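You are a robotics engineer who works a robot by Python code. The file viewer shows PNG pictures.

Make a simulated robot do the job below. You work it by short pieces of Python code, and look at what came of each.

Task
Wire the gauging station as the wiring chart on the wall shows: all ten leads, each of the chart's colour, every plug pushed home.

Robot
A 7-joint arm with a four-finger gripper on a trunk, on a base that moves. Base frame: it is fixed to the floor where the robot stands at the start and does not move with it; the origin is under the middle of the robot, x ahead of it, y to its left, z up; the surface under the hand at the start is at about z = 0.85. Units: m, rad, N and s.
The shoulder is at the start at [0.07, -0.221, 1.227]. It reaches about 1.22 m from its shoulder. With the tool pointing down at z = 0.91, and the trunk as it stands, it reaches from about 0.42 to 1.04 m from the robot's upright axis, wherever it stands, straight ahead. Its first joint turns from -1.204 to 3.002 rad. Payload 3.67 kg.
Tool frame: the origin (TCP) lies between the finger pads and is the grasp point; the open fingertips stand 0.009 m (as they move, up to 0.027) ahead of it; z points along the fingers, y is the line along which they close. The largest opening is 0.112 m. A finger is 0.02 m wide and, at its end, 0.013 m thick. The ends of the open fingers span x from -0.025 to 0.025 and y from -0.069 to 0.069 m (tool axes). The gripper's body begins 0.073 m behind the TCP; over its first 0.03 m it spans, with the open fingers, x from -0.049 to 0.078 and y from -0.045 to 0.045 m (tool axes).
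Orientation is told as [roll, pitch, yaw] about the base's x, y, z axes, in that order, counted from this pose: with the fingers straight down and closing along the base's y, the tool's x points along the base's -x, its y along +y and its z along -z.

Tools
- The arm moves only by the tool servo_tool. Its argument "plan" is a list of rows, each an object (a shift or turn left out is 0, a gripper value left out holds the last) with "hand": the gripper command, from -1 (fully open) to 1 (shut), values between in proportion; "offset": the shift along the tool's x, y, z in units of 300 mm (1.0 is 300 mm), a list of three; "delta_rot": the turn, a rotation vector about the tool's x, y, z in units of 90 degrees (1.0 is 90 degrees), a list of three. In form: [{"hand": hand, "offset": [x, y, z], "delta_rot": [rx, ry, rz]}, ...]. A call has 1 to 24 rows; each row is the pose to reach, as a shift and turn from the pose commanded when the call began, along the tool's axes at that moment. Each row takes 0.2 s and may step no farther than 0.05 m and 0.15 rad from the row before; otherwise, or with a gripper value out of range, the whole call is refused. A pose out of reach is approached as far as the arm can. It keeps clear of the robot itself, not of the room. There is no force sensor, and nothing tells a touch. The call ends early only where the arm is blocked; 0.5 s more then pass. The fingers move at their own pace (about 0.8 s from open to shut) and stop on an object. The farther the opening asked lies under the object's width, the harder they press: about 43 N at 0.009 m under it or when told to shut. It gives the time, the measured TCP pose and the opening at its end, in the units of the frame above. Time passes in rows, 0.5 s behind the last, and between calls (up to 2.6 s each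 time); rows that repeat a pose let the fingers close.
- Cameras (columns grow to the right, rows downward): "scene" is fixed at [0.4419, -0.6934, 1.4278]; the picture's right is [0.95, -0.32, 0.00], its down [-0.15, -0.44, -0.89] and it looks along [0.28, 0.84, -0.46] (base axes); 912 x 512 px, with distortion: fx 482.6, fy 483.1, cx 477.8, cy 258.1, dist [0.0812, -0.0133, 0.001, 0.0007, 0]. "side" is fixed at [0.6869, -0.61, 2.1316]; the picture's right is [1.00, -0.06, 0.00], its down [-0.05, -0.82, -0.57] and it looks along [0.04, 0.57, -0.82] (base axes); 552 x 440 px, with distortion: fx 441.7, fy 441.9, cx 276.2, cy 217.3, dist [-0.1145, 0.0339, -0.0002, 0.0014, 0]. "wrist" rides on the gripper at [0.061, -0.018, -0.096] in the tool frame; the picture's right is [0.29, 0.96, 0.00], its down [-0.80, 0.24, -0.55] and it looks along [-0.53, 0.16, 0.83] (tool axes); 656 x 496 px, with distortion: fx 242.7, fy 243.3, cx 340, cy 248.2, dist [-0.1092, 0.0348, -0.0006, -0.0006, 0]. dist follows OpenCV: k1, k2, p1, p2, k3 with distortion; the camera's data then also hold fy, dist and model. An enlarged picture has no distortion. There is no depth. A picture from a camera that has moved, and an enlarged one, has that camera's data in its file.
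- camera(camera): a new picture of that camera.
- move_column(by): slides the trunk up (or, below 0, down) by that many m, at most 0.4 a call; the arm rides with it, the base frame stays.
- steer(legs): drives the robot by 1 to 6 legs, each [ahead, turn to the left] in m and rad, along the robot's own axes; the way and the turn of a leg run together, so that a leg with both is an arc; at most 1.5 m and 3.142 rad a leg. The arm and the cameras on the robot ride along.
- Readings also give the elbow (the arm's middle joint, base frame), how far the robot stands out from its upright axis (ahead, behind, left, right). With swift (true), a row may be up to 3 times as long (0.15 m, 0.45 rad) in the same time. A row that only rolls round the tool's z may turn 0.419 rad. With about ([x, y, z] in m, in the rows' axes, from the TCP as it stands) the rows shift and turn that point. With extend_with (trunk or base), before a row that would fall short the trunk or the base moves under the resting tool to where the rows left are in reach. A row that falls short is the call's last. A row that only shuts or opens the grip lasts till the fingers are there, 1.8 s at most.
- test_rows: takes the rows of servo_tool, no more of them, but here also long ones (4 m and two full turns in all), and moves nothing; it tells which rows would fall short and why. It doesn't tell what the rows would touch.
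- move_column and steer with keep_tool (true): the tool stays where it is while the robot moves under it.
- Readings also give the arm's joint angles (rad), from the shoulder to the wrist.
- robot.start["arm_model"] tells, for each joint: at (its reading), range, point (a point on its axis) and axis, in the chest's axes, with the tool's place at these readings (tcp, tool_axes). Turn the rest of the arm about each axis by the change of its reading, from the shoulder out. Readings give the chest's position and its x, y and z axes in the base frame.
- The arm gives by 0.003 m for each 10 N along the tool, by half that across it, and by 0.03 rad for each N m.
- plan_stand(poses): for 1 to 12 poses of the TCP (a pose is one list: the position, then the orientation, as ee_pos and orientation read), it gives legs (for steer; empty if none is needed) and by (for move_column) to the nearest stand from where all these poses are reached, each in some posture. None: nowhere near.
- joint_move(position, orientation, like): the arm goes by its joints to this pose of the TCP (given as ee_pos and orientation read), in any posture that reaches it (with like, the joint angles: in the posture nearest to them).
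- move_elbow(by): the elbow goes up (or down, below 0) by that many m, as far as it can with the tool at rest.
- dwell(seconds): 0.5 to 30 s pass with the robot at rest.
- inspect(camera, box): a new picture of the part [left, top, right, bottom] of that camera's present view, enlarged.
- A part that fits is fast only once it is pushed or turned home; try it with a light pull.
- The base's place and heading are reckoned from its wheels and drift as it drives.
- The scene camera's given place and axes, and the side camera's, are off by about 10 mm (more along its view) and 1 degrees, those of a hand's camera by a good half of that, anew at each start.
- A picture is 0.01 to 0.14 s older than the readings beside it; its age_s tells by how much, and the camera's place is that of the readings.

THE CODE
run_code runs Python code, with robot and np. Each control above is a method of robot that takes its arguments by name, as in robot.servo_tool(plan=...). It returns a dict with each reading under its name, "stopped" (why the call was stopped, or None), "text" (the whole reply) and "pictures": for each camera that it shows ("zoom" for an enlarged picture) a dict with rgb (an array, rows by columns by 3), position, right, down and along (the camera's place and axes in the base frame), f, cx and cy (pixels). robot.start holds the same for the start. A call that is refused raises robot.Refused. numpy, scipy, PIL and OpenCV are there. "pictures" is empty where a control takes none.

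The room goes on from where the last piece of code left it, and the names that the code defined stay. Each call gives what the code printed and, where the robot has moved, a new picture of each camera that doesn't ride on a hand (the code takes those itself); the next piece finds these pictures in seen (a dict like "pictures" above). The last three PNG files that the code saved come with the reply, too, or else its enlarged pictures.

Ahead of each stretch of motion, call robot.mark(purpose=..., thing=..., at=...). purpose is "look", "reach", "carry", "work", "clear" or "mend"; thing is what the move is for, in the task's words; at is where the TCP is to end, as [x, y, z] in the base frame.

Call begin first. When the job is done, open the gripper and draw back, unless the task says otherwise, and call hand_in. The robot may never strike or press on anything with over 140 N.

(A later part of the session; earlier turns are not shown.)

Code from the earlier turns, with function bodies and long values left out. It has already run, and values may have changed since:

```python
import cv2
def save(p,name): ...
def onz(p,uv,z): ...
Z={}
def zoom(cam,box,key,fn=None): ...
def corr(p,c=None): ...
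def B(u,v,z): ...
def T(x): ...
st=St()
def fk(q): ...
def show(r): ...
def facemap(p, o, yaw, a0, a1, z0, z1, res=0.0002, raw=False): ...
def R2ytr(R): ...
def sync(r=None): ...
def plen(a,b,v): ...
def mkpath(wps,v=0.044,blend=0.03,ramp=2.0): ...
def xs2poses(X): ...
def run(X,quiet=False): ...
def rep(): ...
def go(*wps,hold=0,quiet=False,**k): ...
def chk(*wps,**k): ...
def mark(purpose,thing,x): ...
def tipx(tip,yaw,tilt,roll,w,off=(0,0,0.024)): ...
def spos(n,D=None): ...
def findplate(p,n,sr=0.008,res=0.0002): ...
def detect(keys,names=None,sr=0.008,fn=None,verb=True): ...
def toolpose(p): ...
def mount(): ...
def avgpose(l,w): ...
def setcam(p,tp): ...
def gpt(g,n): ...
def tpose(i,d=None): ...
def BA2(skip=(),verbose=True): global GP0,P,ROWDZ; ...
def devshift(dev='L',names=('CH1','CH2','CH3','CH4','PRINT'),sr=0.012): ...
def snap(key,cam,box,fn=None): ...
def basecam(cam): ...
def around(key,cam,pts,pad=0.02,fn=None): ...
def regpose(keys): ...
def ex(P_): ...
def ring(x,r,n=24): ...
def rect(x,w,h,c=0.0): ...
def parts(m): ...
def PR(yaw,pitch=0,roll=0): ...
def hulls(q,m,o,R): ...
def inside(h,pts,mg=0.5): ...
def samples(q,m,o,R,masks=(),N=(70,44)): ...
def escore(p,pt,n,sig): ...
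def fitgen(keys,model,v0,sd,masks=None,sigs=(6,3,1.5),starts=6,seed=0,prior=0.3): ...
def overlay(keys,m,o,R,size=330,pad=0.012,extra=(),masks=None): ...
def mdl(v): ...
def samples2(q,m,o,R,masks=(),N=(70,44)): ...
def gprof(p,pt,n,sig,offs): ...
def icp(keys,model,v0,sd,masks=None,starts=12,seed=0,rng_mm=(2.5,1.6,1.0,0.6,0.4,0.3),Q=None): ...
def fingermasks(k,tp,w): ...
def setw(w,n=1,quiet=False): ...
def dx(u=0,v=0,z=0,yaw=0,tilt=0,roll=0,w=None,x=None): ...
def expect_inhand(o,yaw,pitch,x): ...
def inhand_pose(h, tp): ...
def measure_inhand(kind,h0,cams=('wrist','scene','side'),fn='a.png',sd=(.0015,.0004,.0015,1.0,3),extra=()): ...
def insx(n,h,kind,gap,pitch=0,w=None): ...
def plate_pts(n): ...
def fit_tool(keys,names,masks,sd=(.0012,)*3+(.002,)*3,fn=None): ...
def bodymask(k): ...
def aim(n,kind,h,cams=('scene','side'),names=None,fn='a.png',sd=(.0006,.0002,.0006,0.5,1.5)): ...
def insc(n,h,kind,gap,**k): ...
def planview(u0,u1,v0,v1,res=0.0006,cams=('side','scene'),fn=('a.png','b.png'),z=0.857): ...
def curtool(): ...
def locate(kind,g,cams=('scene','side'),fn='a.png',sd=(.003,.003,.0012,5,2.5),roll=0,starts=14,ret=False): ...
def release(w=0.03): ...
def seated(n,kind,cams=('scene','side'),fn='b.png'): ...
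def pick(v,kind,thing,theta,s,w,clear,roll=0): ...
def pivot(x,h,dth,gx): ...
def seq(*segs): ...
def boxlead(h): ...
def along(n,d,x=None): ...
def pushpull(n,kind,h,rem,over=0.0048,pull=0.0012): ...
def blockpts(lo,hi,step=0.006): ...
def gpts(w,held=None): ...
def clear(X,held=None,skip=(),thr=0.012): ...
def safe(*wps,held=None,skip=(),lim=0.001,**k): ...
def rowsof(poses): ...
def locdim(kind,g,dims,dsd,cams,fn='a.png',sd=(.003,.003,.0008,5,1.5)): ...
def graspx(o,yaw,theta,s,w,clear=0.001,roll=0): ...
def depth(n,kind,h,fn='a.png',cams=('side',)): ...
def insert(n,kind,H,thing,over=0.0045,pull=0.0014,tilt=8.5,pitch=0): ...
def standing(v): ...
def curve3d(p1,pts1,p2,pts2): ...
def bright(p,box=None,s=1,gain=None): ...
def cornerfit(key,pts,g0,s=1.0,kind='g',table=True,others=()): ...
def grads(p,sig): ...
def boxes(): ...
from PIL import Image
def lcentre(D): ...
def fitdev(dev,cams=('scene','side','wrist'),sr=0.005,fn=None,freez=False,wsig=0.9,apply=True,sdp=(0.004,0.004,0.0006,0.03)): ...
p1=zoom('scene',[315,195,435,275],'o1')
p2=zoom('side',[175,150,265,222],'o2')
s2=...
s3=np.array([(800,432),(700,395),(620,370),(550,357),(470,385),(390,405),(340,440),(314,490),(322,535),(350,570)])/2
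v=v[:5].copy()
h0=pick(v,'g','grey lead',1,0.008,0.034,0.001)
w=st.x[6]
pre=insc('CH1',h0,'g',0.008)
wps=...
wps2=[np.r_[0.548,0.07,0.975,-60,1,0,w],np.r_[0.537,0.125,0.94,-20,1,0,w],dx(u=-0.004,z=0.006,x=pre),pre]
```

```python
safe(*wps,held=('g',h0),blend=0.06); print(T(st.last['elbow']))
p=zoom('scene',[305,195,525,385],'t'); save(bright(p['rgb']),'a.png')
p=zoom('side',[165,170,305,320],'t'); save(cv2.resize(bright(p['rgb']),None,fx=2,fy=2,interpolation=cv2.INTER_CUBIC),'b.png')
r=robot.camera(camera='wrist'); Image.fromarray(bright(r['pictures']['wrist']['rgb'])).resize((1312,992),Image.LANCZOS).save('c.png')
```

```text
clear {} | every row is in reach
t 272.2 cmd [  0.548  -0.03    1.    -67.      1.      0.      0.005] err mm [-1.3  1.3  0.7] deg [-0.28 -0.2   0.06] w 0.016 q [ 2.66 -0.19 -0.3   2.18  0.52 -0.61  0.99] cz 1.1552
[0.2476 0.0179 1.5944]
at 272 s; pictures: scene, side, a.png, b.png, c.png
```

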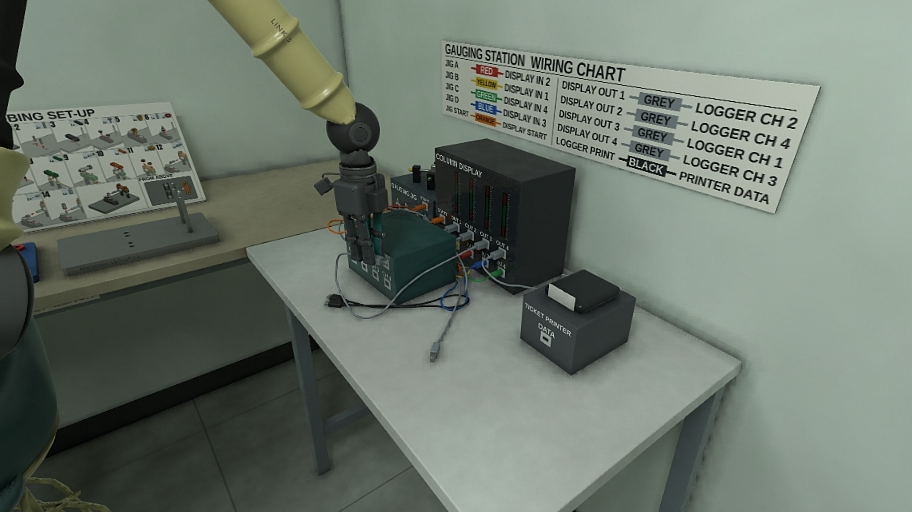

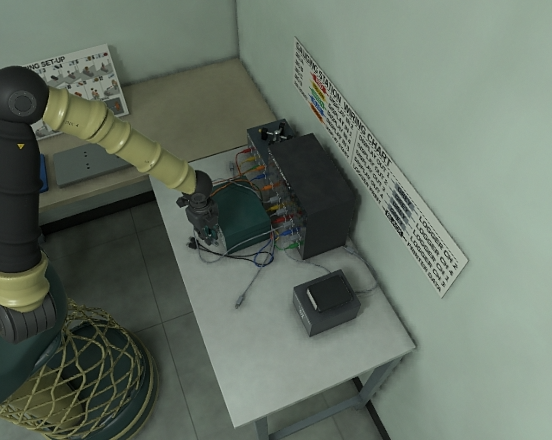

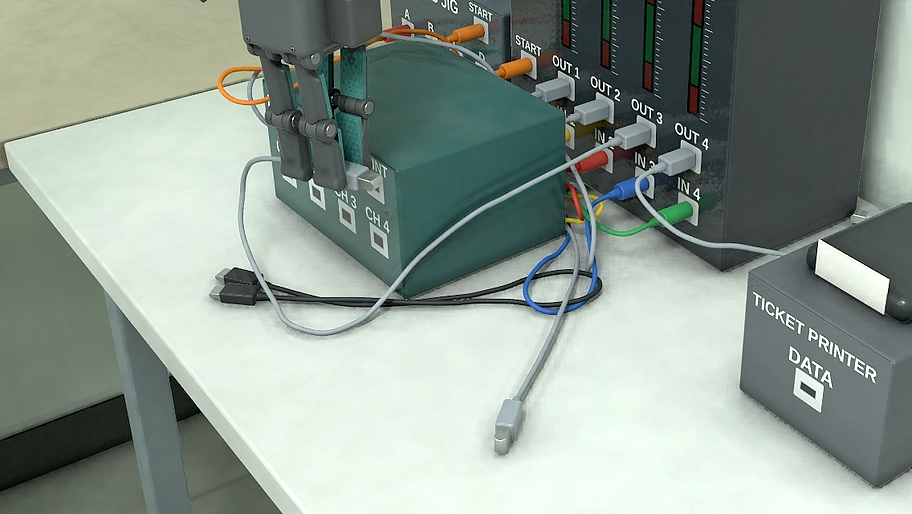

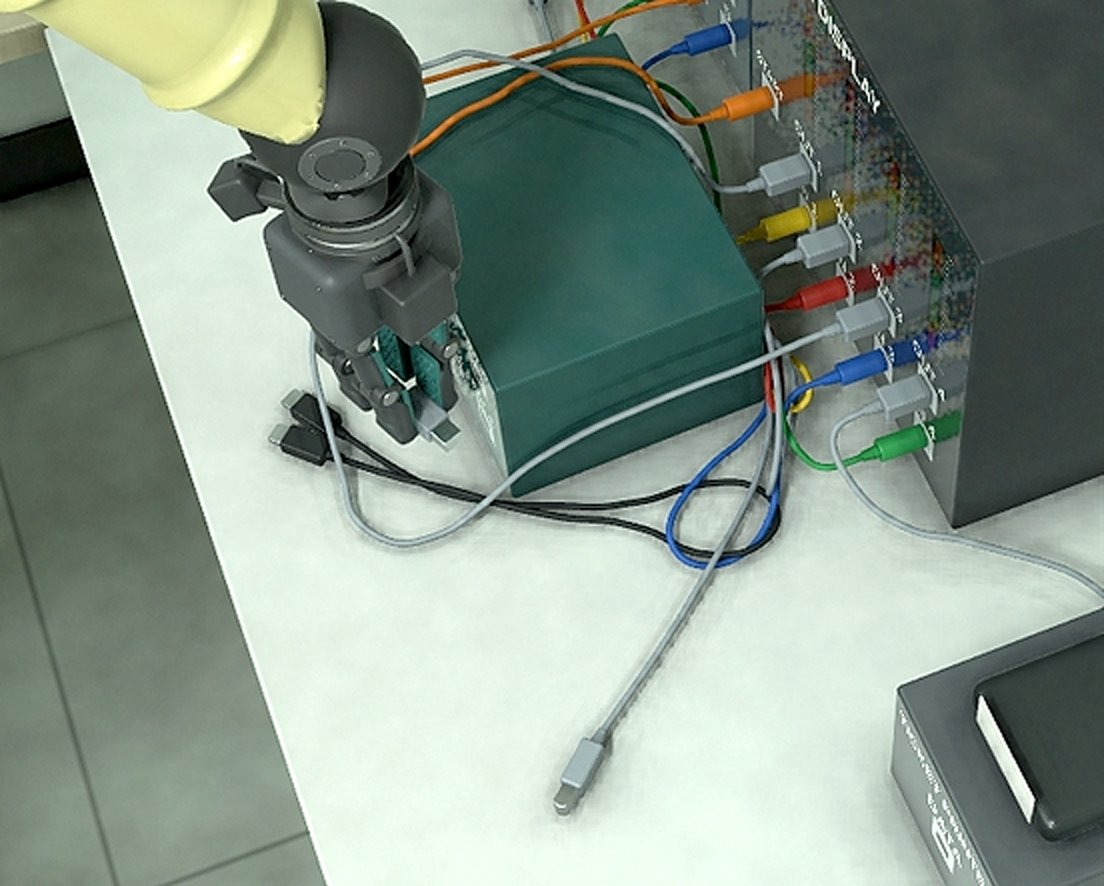

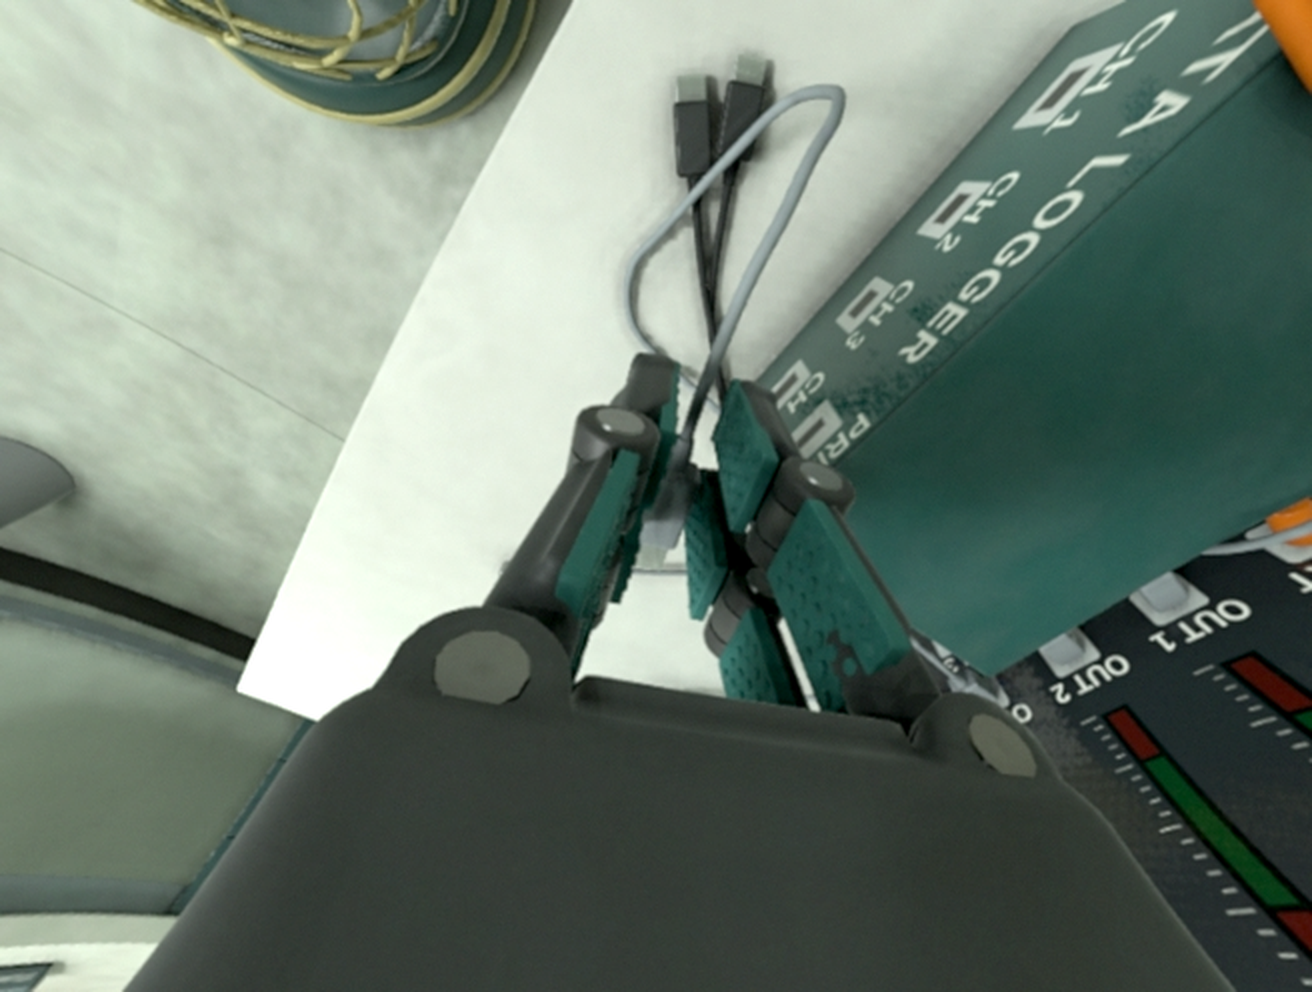

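```python
wps2=[np.r_[0.552,0.08,0.975,-65,1,0,w],np.r_[0.545,0.135,0.935,-35,1,0,w],dx(u=-0.003,z=0.004,yaw=-3,x=pre),pre]
safe(*wps2,held=('g',h0),blend=0.03); print(T(st.last['elbow']))
p=zoom('scene',[295,195,475,325],'t'); save(bright(p['rgb']),'b.png')
r=robot.camera(camera='wrist'); Image.fromarray(bright(r['pictures']['wrist']['rgb'])).resize((1312,992),Image.LANCZOS).save('c.png')
H=aim('CH1','g',h0,sd=(.0015,.0003,.0015,0.5,2)); print(st.off,st.doff)
```

```text
clear {'fing/L': (4.5, 5), 'plug/L': (5.7, 8)} | every row is in reach
t 275.1 cmd [0.5384 0.1345 0.9144 2.0351 1.     0.     0.005 ] err mm [-1.1  0.5 -0.8] deg [-0.04 -0.14  0.11] w 0.016 q [ 2.51 -0.08  0.1   2.05  0.01 -0.43  0.52] cz 1.1562
[0.3275 0.0102 1.5525]
tool fit: true-cmd mm [-0.8  0.6 -0.1] deg [-0.11 -0.08  0.16] inliers 92 / 92
in hand [-32.6  -0.   21.4] [-0.1  0.2] was [-33.    0.   22.7] [0. 1.] [-51.5, -51.5, -51.4] | tip-socket mm (in,left,up) [-7.7  0.5  0.8] axis deg (left,up) [-0.2  0.7]
[-0.0008  0.0006 -0.0001] [-0.1061 -0.0811  0.1615]
at 275 s; pictures: scene, side, b.png, c.png, a.png
```

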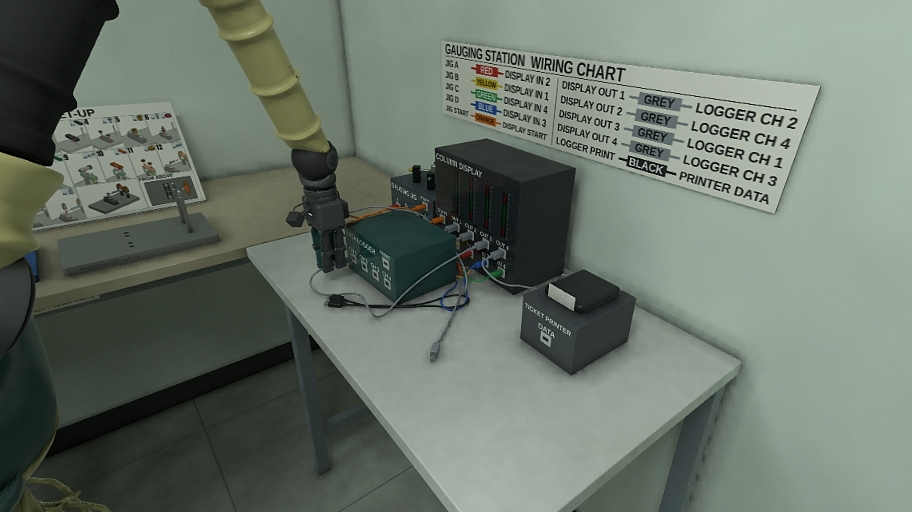

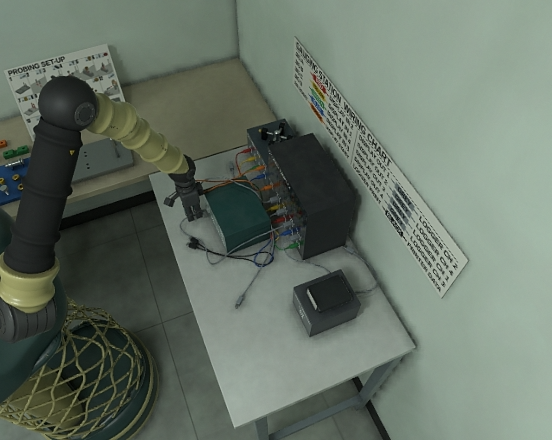

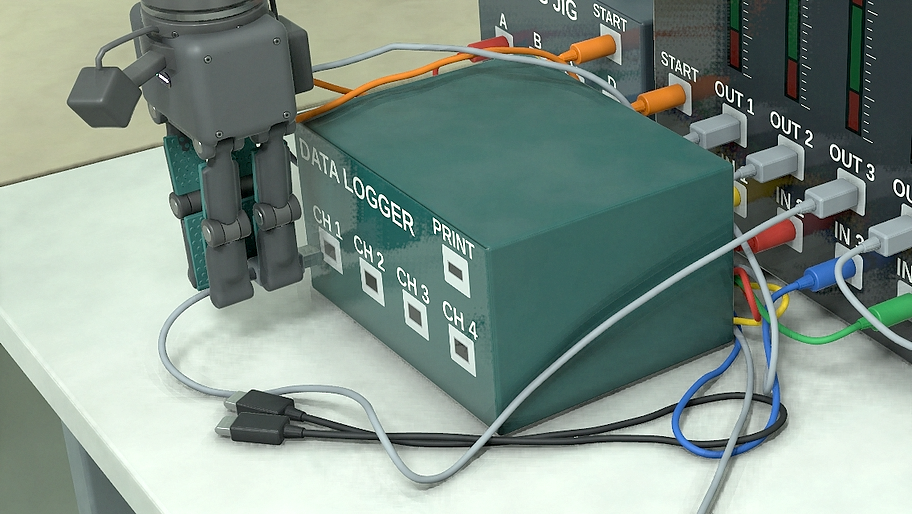

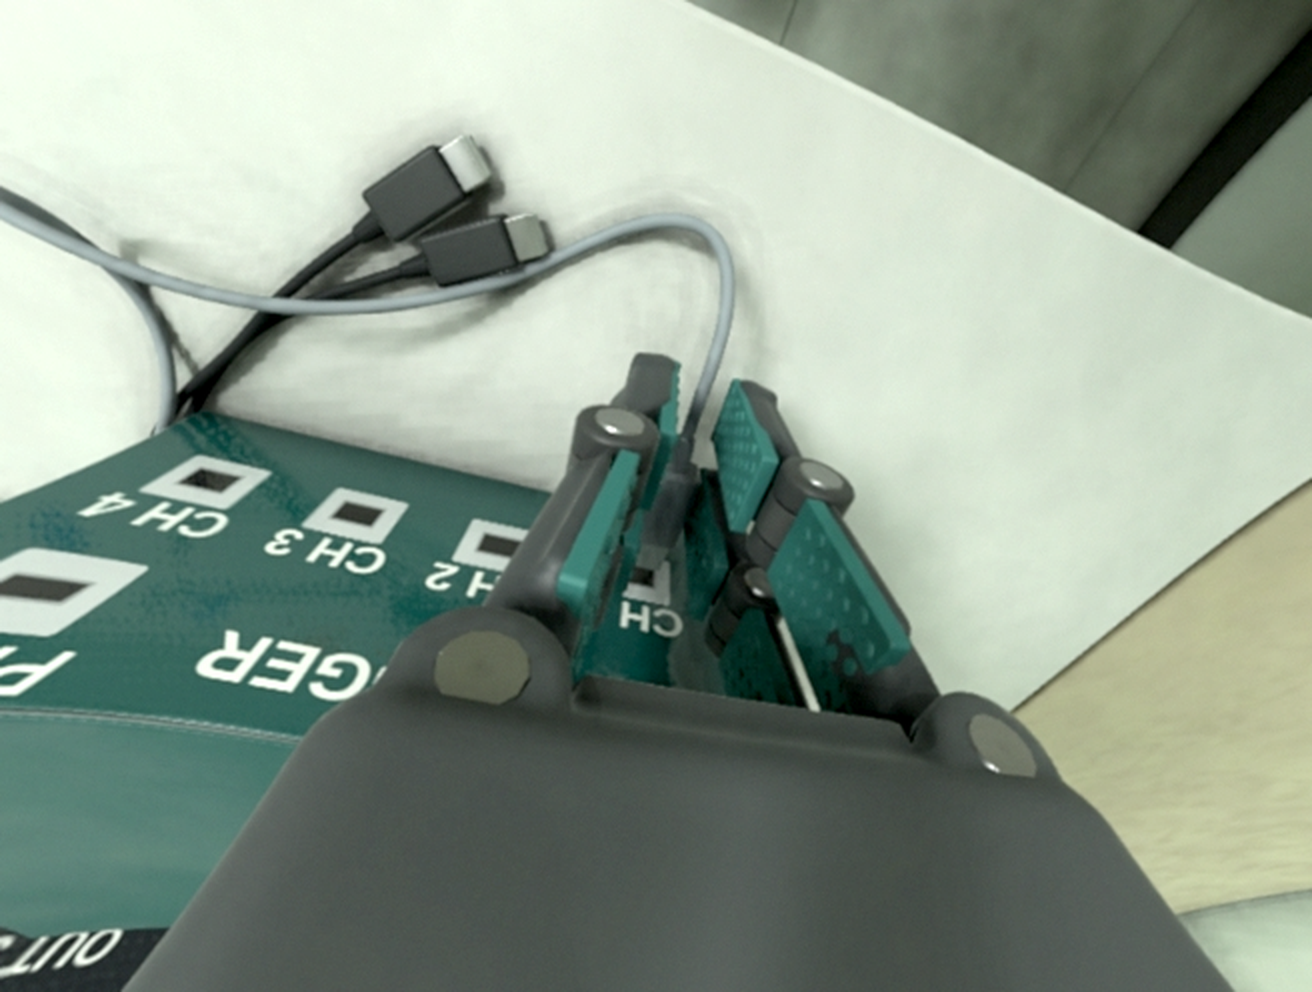

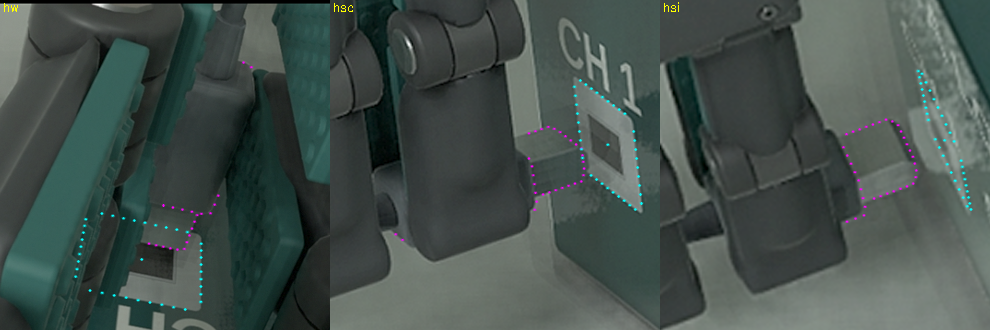

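```python
H=insert('CH1','g',H,'grey lead in LOGGER CH 1',over=0.0042,pitch=0.5)
D=fitdev('L',cams=('scene',),sr=0.005,apply=False)
im=seated('CH1','g')
r=robot.camera(camera='wrist'); Image.fromarray(bright(r['pictures']['wrist']['rgb'])).resize((1312,992),Image.LANCZOS).save('c.png')
```

```text
t 276.7 cmd [ 0.5626  0.1347  0.9138  2.2738  0.8261 -0.1615  0.005 ] err mm [-6.3  0.1  0.6] deg [ 0.12 -0.65  0.1 ] w 0.016 q [ 2.48 -0.07  0.08  2.   -0.   -0.48  0.51] cz 1.1588
tool fit: true-cmd mm [-5.4  0.6  1.2] deg [ 0.1  -0.62  0.01] inliers 93 / 93
body front - socket mm (in,left,up) [-0.61  0.23  0.91]
push deflection mm 4.6
tool fit: true-cmd mm [0.7 0.8 0.6] deg [-0.02 -0.15 -0.  ] inliers 92 / 93
body front - socket mm (in,left,up) [-0.37  0.16  0.5 ]
CH1 holds
L [('scene', 'CH4'), ('scene', 'CH3'), ('scene', 'CH2'), ('scene', 'PRINT')]
 o [ 0.5956 -0.0073  0.8928] yaw 2.00 shift mm [-0.03  0.    0.02] sd [0.5  0.93 0.57] 0.19 deg wrist off [0. 0. 0.] rms 0.08
 logger from start mm [-40.9  -2.9]
CH1 seated mm [-0.97  0.07  0.09] [-0.4 -0.4] [-9.2, -9.2] sd 0.25
at 278 s; pictures: scene, side, b.png, c.png
```

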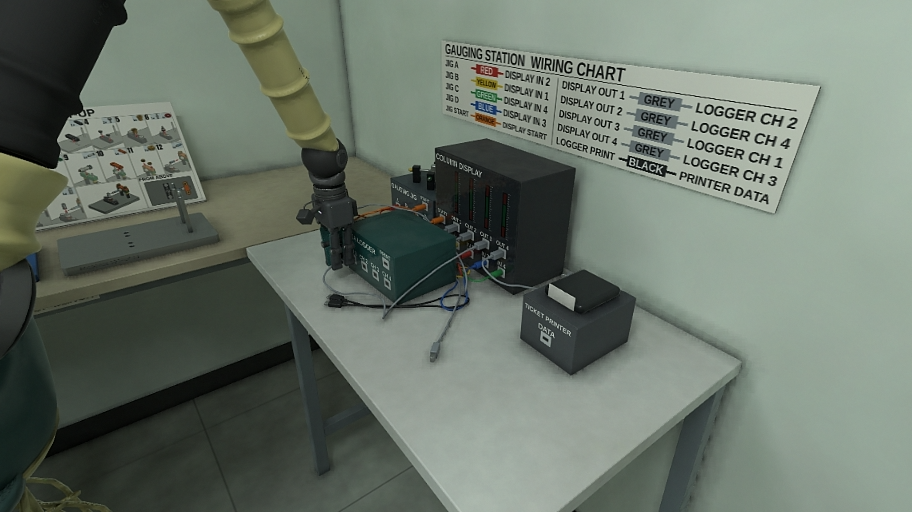

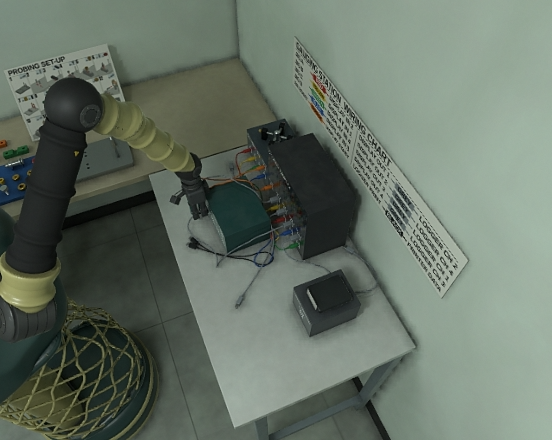

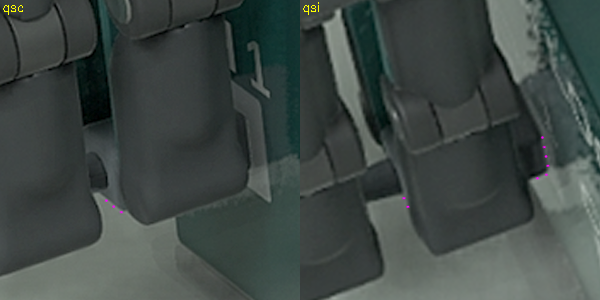

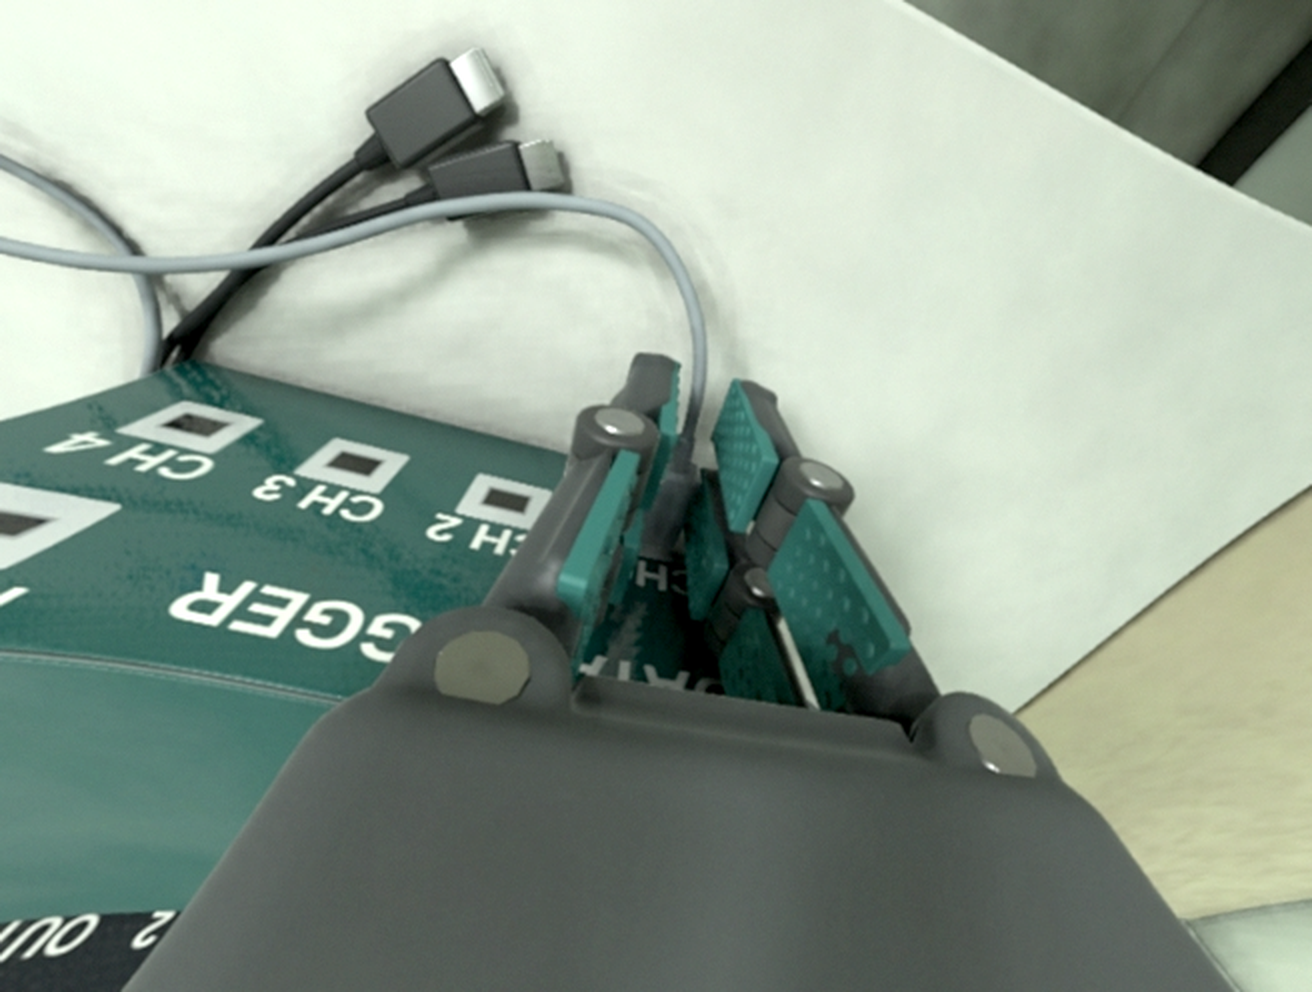

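```python
p1=zoom('scene',[315,255,485,350],'o1'); save(bright(p1['rgb']),'a.png')
p2=zoom('side',[178,205,288,293],'o2'); save(cv2.resize(bright(p2['rgb']),None,fx=2,fy=2,interpolation=cv2.INTER_CUBIC),'b.png')
p3=snap('o3','wrist',[0,0,380,285]); save(cv2.resize(bright(p3['rgb']),None,fx=1.5,fy=1.5,interpolation=cv2.INTER_CUBIC),'c.png')
```

```text
at 278 s; pictures: a.png, b.png, c.png
```

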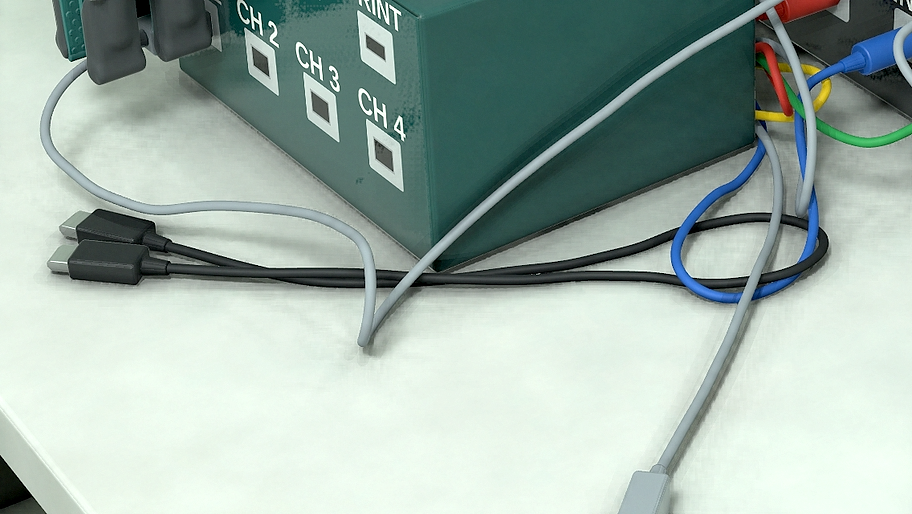

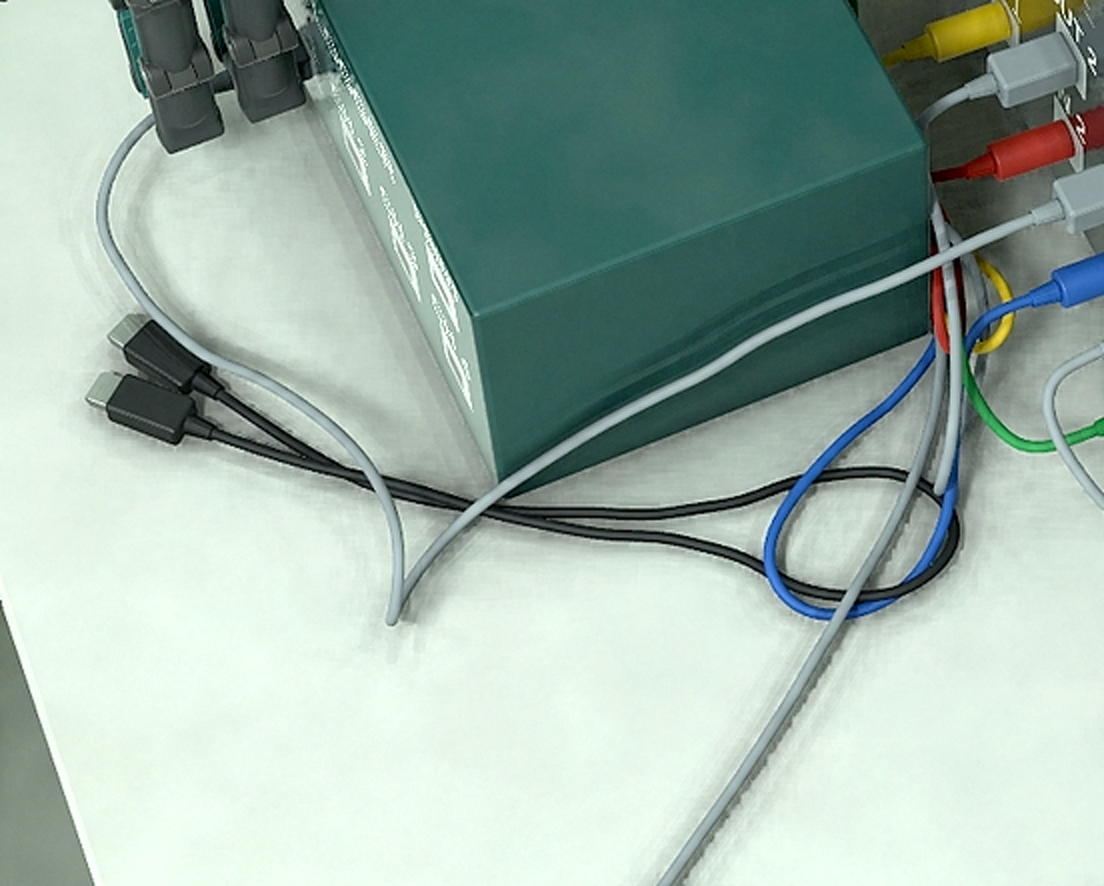

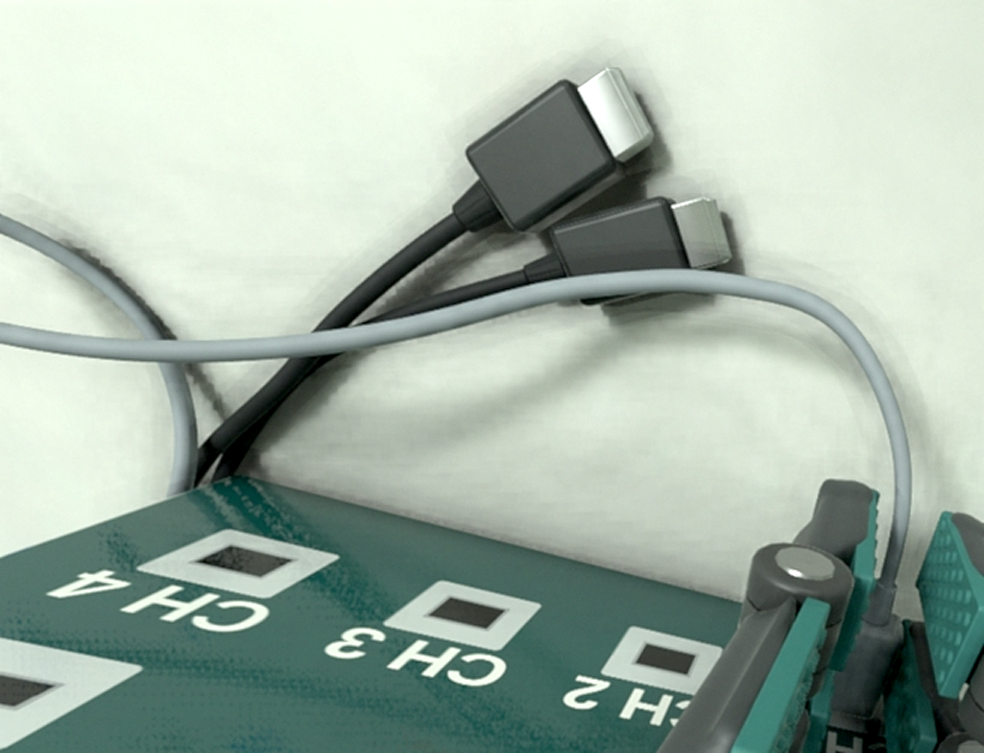

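```python
s3=np.array([(880,560),(905,490),(895,400),(850,325),(780,292),(670,278),(560,292),(440,325),(330,345),(200,352),(100,347),(0,333)])/1.5
C=curve3d(p1,[(60,90),(45,135),(70,175),(110,197),(155,209),(230,205),(310,215),(355,235),(370,280)],p3,s3)
s2=np.array([(392,622),(405,585),(440,545),(480,505),(560,455),(700,375),(800,320)])/2
C2=curve3d(p1,[(366,340),(385,305),(430,258),(500,195),(600,120)],p2,s2)
pc=corr(p3); print(T(onz(pc,np.array([597,125])/1.5,0.858)),T(onz(pc,np.array([490,192])/1.5,0.858)),T(onz(pc,np.array([680,235])/1.5,0.858)),T(onz(pc,np.array([562,265])/1.5,0.858)))
```

```text
(60, 90) [0.505  0.0837 0.9109] [array([-0.3,  0.2]), array([-0.2,  0.4])]
(45, 135) [0.5069 0.1128 0.876 ] [array([-0.1,  0.2]), array([-0. ,  0.1])]
(70, 175) [0.519  0.1248 0.8467] [array([-0.3,  0.2]), array([-0.1,  0.2])]
(110, 197) [0.5127 0.0666 0.8675] [array([-0.2,  0.2]), array([-0.1,  0.2])]
(155, 209) [0.5624 0.1466 0.8026] [array([ 0.4, -0.1]), array([ 0.2, -0.4])]
(230, 205) [0.5404 0.0161 0.8788] [array([0.1, 0.1]), array([ 0.1, -0.2])]
(310, 215) [ 0.5547 -0.0228  0.8886] [array([-0. ,  0.1]), array([ 0. , -0.1])]
(355, 235) [ 0.5606 -0.0449  0.8879] [array([-2.1,  2. ]), array([-1. ,  3.2])]
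(370, 280) [ 0.5654 -0.0463  0.8674] [array([-0.1,  0.2]), array([-0. ,  0.1])]
(366, 340) [ 0.5607 -0.0484  0.8431] [array([0.1, 0.2]), array([-0.1, -0.3])]
(385, 305) [ 0.5676 -0.0523  0.8585] [array([-0.4,  0.1]), array([ 0.1, -0.2])]
(430, 258) [ 0.5927 -0.0435  0.8651] [array([-0.6,  0. ]), array([ 0.2, -0.1])]
(500, 195) [ 0.6233 -0.0465  0.8836] [array([-0.3,  0.1]), array([ 0. , -0.2])]
(600, 120) [ 0.6699 -0.0469  0.901 ] [array([0. , 0.2]), array([-0.1, -0.3])]
[0.4898 0.051  0.858 ] [0.5085 0.0301 0.858 ] [0.5027 0.0697 0.858 ] [0.5171 0.0452 0.858 ]
at 278 s; pictures: none, as the robot has not moved
```

```python
print([(j['at'],j['range']) for j in robot.start['arm_model']['joints']] if 'joints' in robot.start['arm_model'] else robot.start['arm_model'])
off_save=st.off.copy()
vs=locate('g',[0.565,-0.224,0.859,-134,0,90],sd=(.003,.003,.0005,6,1,6),starts=20); st.off=off_save
g=graspx(vs,vs[3],1,0.008,0.036,0.012); print(g)
wps=[dx(u=-0.012,z=0.03,w=0.028),np.r_[0.52,0.05,0.975,-15,1,0,0.032],np.r_[0.55,-0.15,0.96,-115,1,0,0.036],dx(z=0.02,x=g)]
print(chk(*wps)[:600])
```

```text
{'at': [2.9222, -0.1199, 0.75241, 1.87361, -0.07418, -1.02765, 0.79639], 'range': [[-1.15192, 2.96706], [-0.40143, 2.56563], [-2.56563, 2.56563], [0.03491, 2.51327], [-2.86234, 2.86234], [-2.00713, 2.00713], [-3.00197, 3.00197]], 'point': [[0.0699, -0.1361, 0.0001], [0.0699, -0.2214, 0.0001], [0.1036, -0.2027, 0.1513], [0.2076, -0.1343, 0.4953], [0.3147, -0.0287, 0.4471], [0.5101, 0.171, 0.2784], [0.5101, 0.171, 0.2234]], 'axis': [[0.0, -1.0, 0.0001], [0.976, 0.0, -0.2176], [0.216, 0.1197, 0.969], [-0.6861, 0.7248, 0.0634], [0.5987, 0.612, -0.5168], [0.7148, -0.6993, 0.0001], [0.0001, 0.0, -1.0]], 'slides': [False, False, False, False, False, False, False], 'tcp': [0.5101, 0.171,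 0.0569], 'tool_axes': [[-1.0, 0.0, -0.0001], [0.0, 1.0, 0.0], [0.0001, 0.0, -1.0]]}
plug [   0.5646   -0.2233    0.859  -137.8198   -0.2005   97.5024] [-70.5, -70.4, -70.4, -70.3, -70.2] sd [0.17 0.26 0.35] [0.3 0.7 0.9]
[   0.5894   -0.2009    0.8902 -137.8198    1.        0.        0.036 ]
every row is in reach
at 278 s; pictures: scene, side, a.png
```

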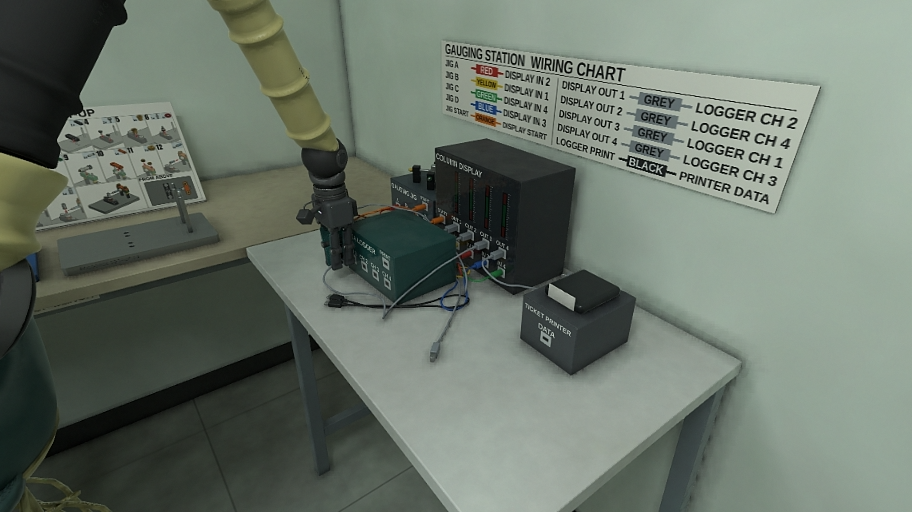

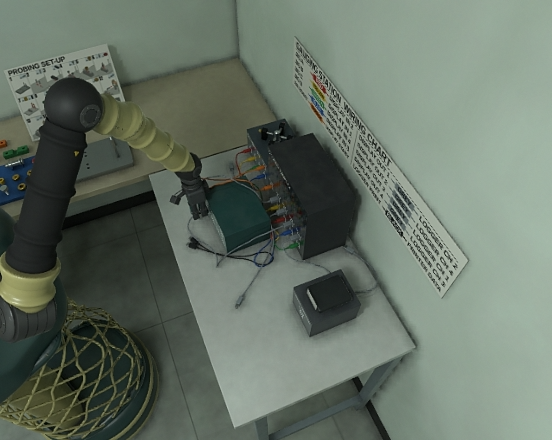

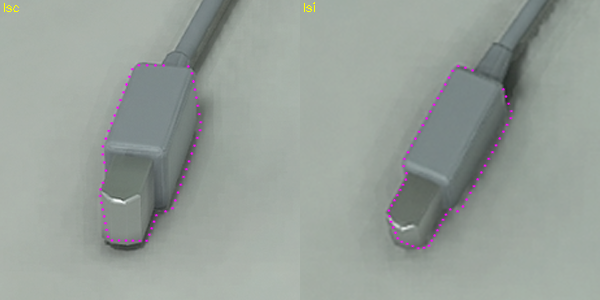

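```python
for yw in (195,205,215,222):
    g=graspx(vs,yw,1,0.008,0.036,0.001)
    wps=[dx(u=-0.012,z=0.03,w=0.028),np.r_[0.52,0.05,0.975,25,1,0,0.032],np.r_[0.55,-0.15,0.96,yw-30,1,0,0.036],dx(z=0.02,x=g),g]
    print(yw,chk(*wps)[:400])
```

```text
195 every row is in reach
205 every row is in reach
215 every row is in reach
222 every row is in reach
at 278 s; pictures: scene, side
```

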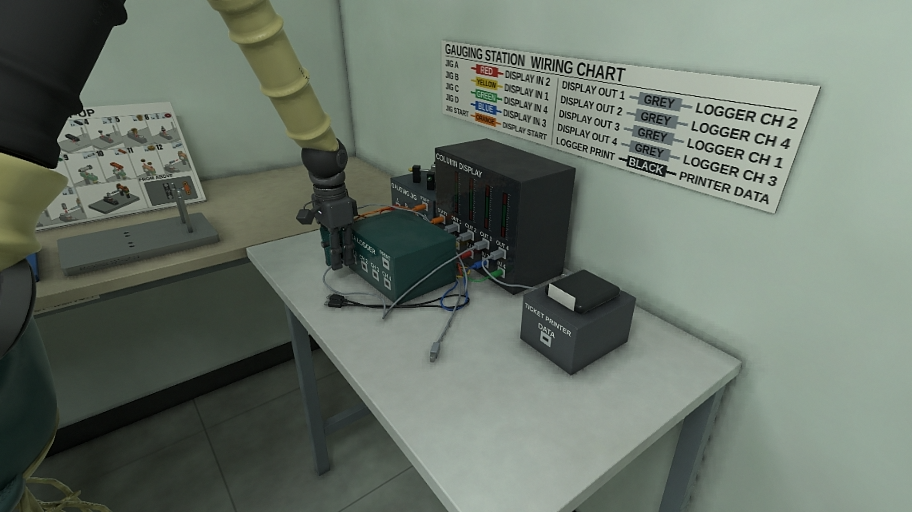

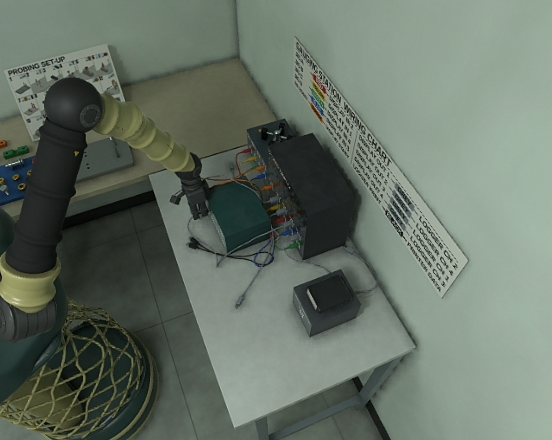

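```python
vs[3]=222.2
def side(x,d,f=0,z=0,w=None):   # shift to the hand's right (d) and forward (f), level
    a=np.radians(x[3]); return dx(u=d*np.sin(a)+f*np.cos(a),v=-d*np.cos(a)+f*np.sin(a),z=z,x=x,w=w)
g=graspx(vs,vs[3],1,0.008,0.036,0.012); hov=side(g,0.007,z=0.018); print(hov)
mark('clear','grey lead',dx(u=-0.012,z=0.03)); release(0.028)
mark('reach','grey lead',hov)
wps=[dx(u=-0.014,z=0.026),np.r_[0.53,0.09,0.965,22,1,0,0.032],np.r_[0.54,-0.06,0.975,125,1,0,0.036],np.r_[0.58,-0.185,0.935,208,1,0,0.036],hov]
X=mkpath(wps); print(len(X),clear(X,skip=('CH1',),thr=0.02)); print(chk(*wps)[:200])
n=int(np.argmax(X[:,3]>185)); run(X[:n]); print(T(st.last['elbow']))
if st.last['elbow'][2]>1.25: run(X[n:]); print(T(st.last['elbow']))
```

```text
[  0.5847  -0.1957   0.9082 222.2      1.       0.       0.036 ]
31 {'fing/L': (9.1, 0)}
every row is in reach
t 284.9 cmd [  0.5683  -0.1484   0.9467 183.7144   1.       0.       0.036 ] err mm [-1.7  0.1  0.6] deg [ 0.2  -0.14 -0.11] w 0.0364 q [ 2.76  0.92  0.08  2.18 -1.21 -0.96 -2.13] cz 1.1565
[ 0.3525 -0.4859  1.4382]
t 286.5 cmd [  0.5847  -0.1957   0.9082 222.2      1.       0.       0.036 ] err mm [-0.6  0.4  0.8] deg [ 0.05  0.09 -0.11] w 0.0364 q [ 2.76  1.06  0.04  2.14 -1.33 -1.02 -2.83] cz 1.1567
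[ 0.3504 -0.5332  1.3777]
at 287 s; pictures: scene, side
```

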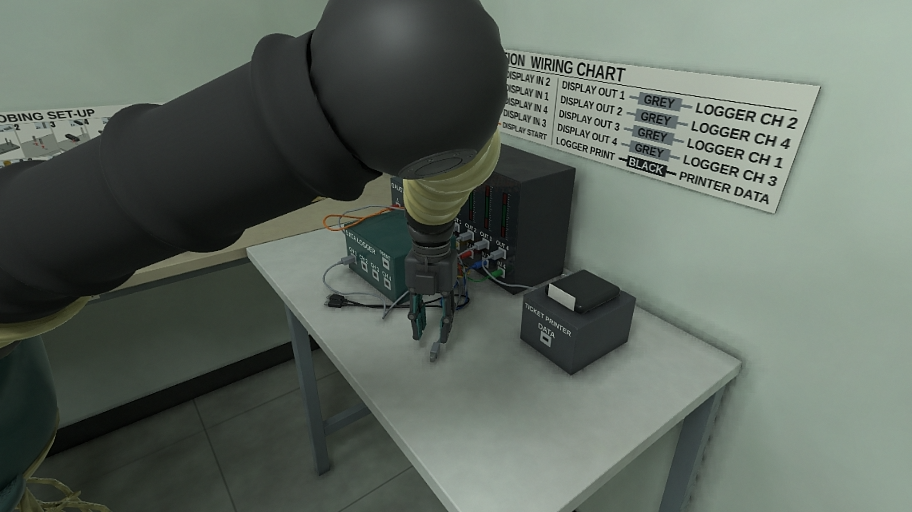

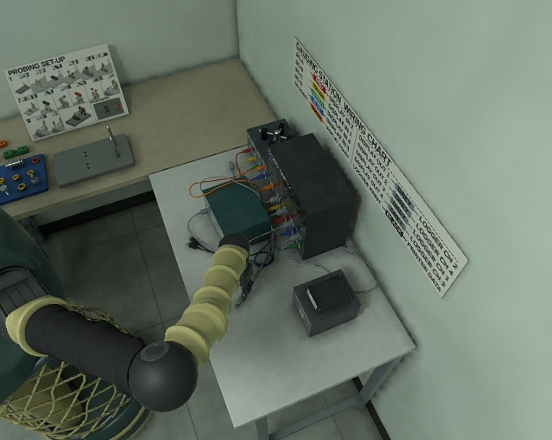

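```python
im=seated('CH1','g')
vs2=locate('g',[vs[0],vs[1],0.859,222.2,0,93],cams=('wrist','scene'),sd=(.002,.002,.0004,3,1,5)); print(st.off)
r=robot.camera(camera='wrist'); Image.fromarray(bright(r['pictures']['wrist']['rgb'])).resize((1312,992),Image.LANCZOS).save('c.png')
```

```text
CH1 seated mm [-0.44  0.04  0.02] [-0.4 -0.4] [-67.7, -67.7] sd 0.14
plug [  0.5649  -0.223    0.8592 222.5275   0.0517  88.8279] [-55.5, -55.4, -55.4, -55.4, -55.2] sd [0.14 0.15 0.19] [0.3 0.7 0.8]
[-0.0009 -0.      0.0004]
at 287 s; pictures: b.png, a.png, c.png
```

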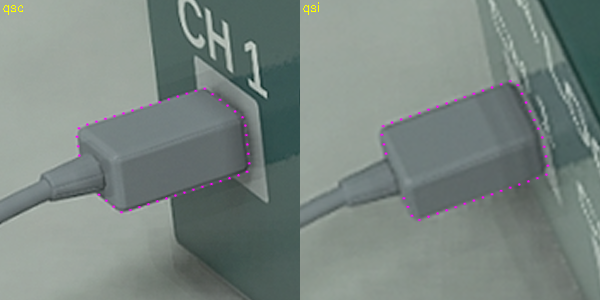

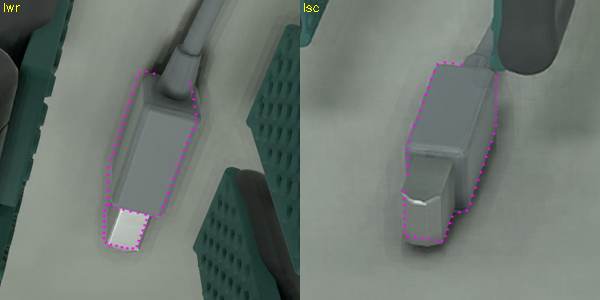

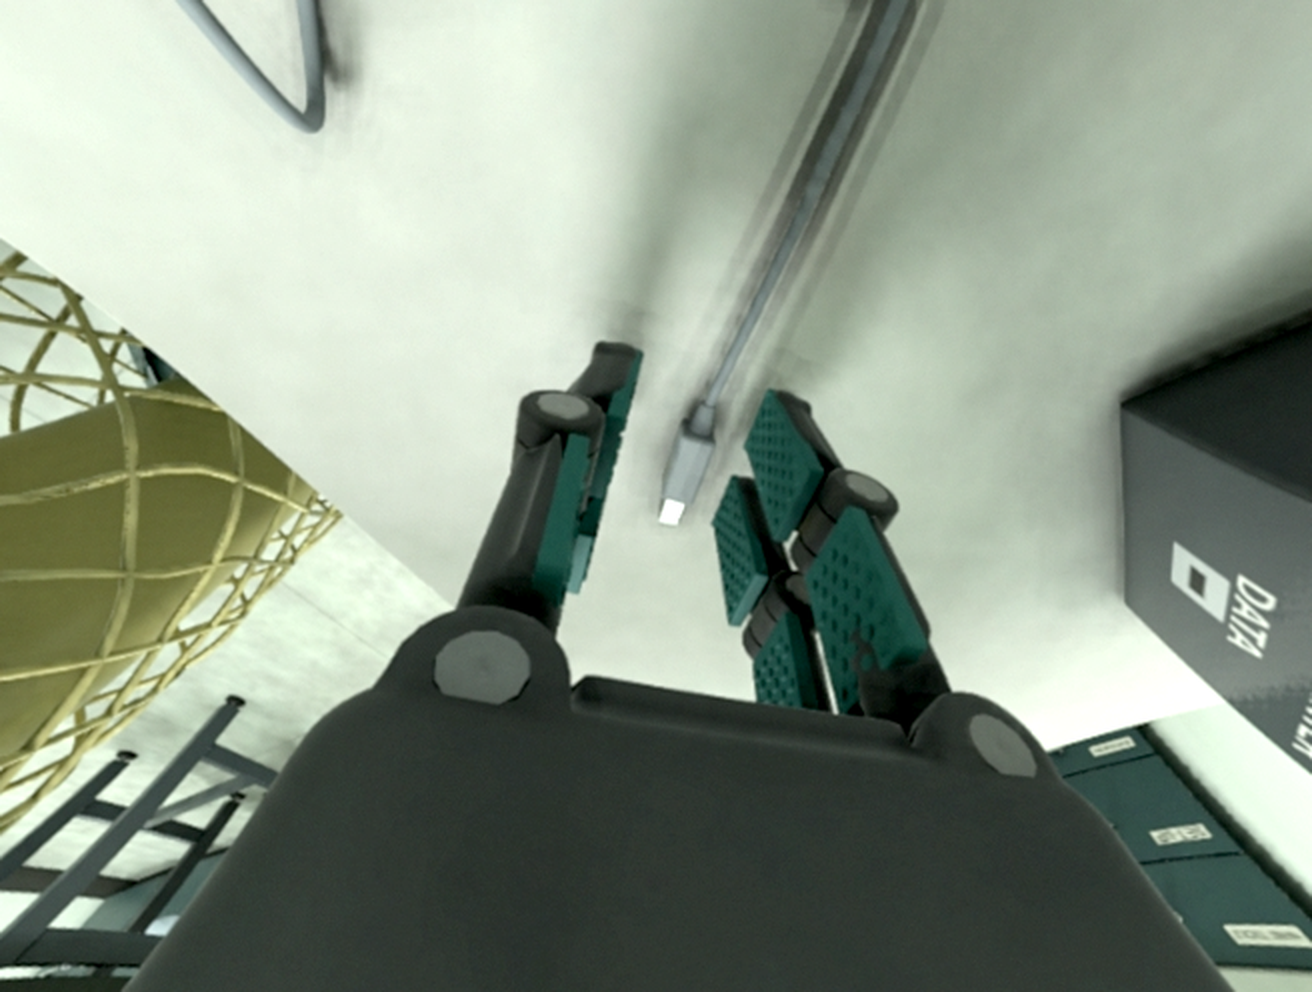

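```python
snap('pw1','wrist',[520,170,656,330]); snap('pw2','wrist',[570,250,650,340])
g=graspx(vs2,222.4,1,0.005,0.036,0.0118); g[:3]-=st.off
xa=side(g,0.0085); xb=side(g,0.0215,z=0.0008)
mark('work','grey lead',xb); go(xa,xb,v=0.008,blend=0.003,ramp=1.5)
r=robot.camera(camera='wrist'); Image.fromarray(bright(r['pictures']['wrist']['rgb'][130:350,220:460])).resize((960,880),Image.LANCZOS).save('c.png')
around('t','scene',[B(*vs2[:3])],0.05); save(bright(Z['t']['rgb']),'b.png')
```

```text
t 288.2 cmd [  0.5738  -0.1866   0.8904 222.4      1.       0.       0.036 ] err mm [-1.9  0.4  0.2] deg [-0.21 -0.03  0.  ] w 0.0364 q [ 2.71  1.05  0.05  2.17 -1.37 -0.99 -2.78] cz 1.1577
at 288 s; pictures: scene, side, c.png, b.png
```

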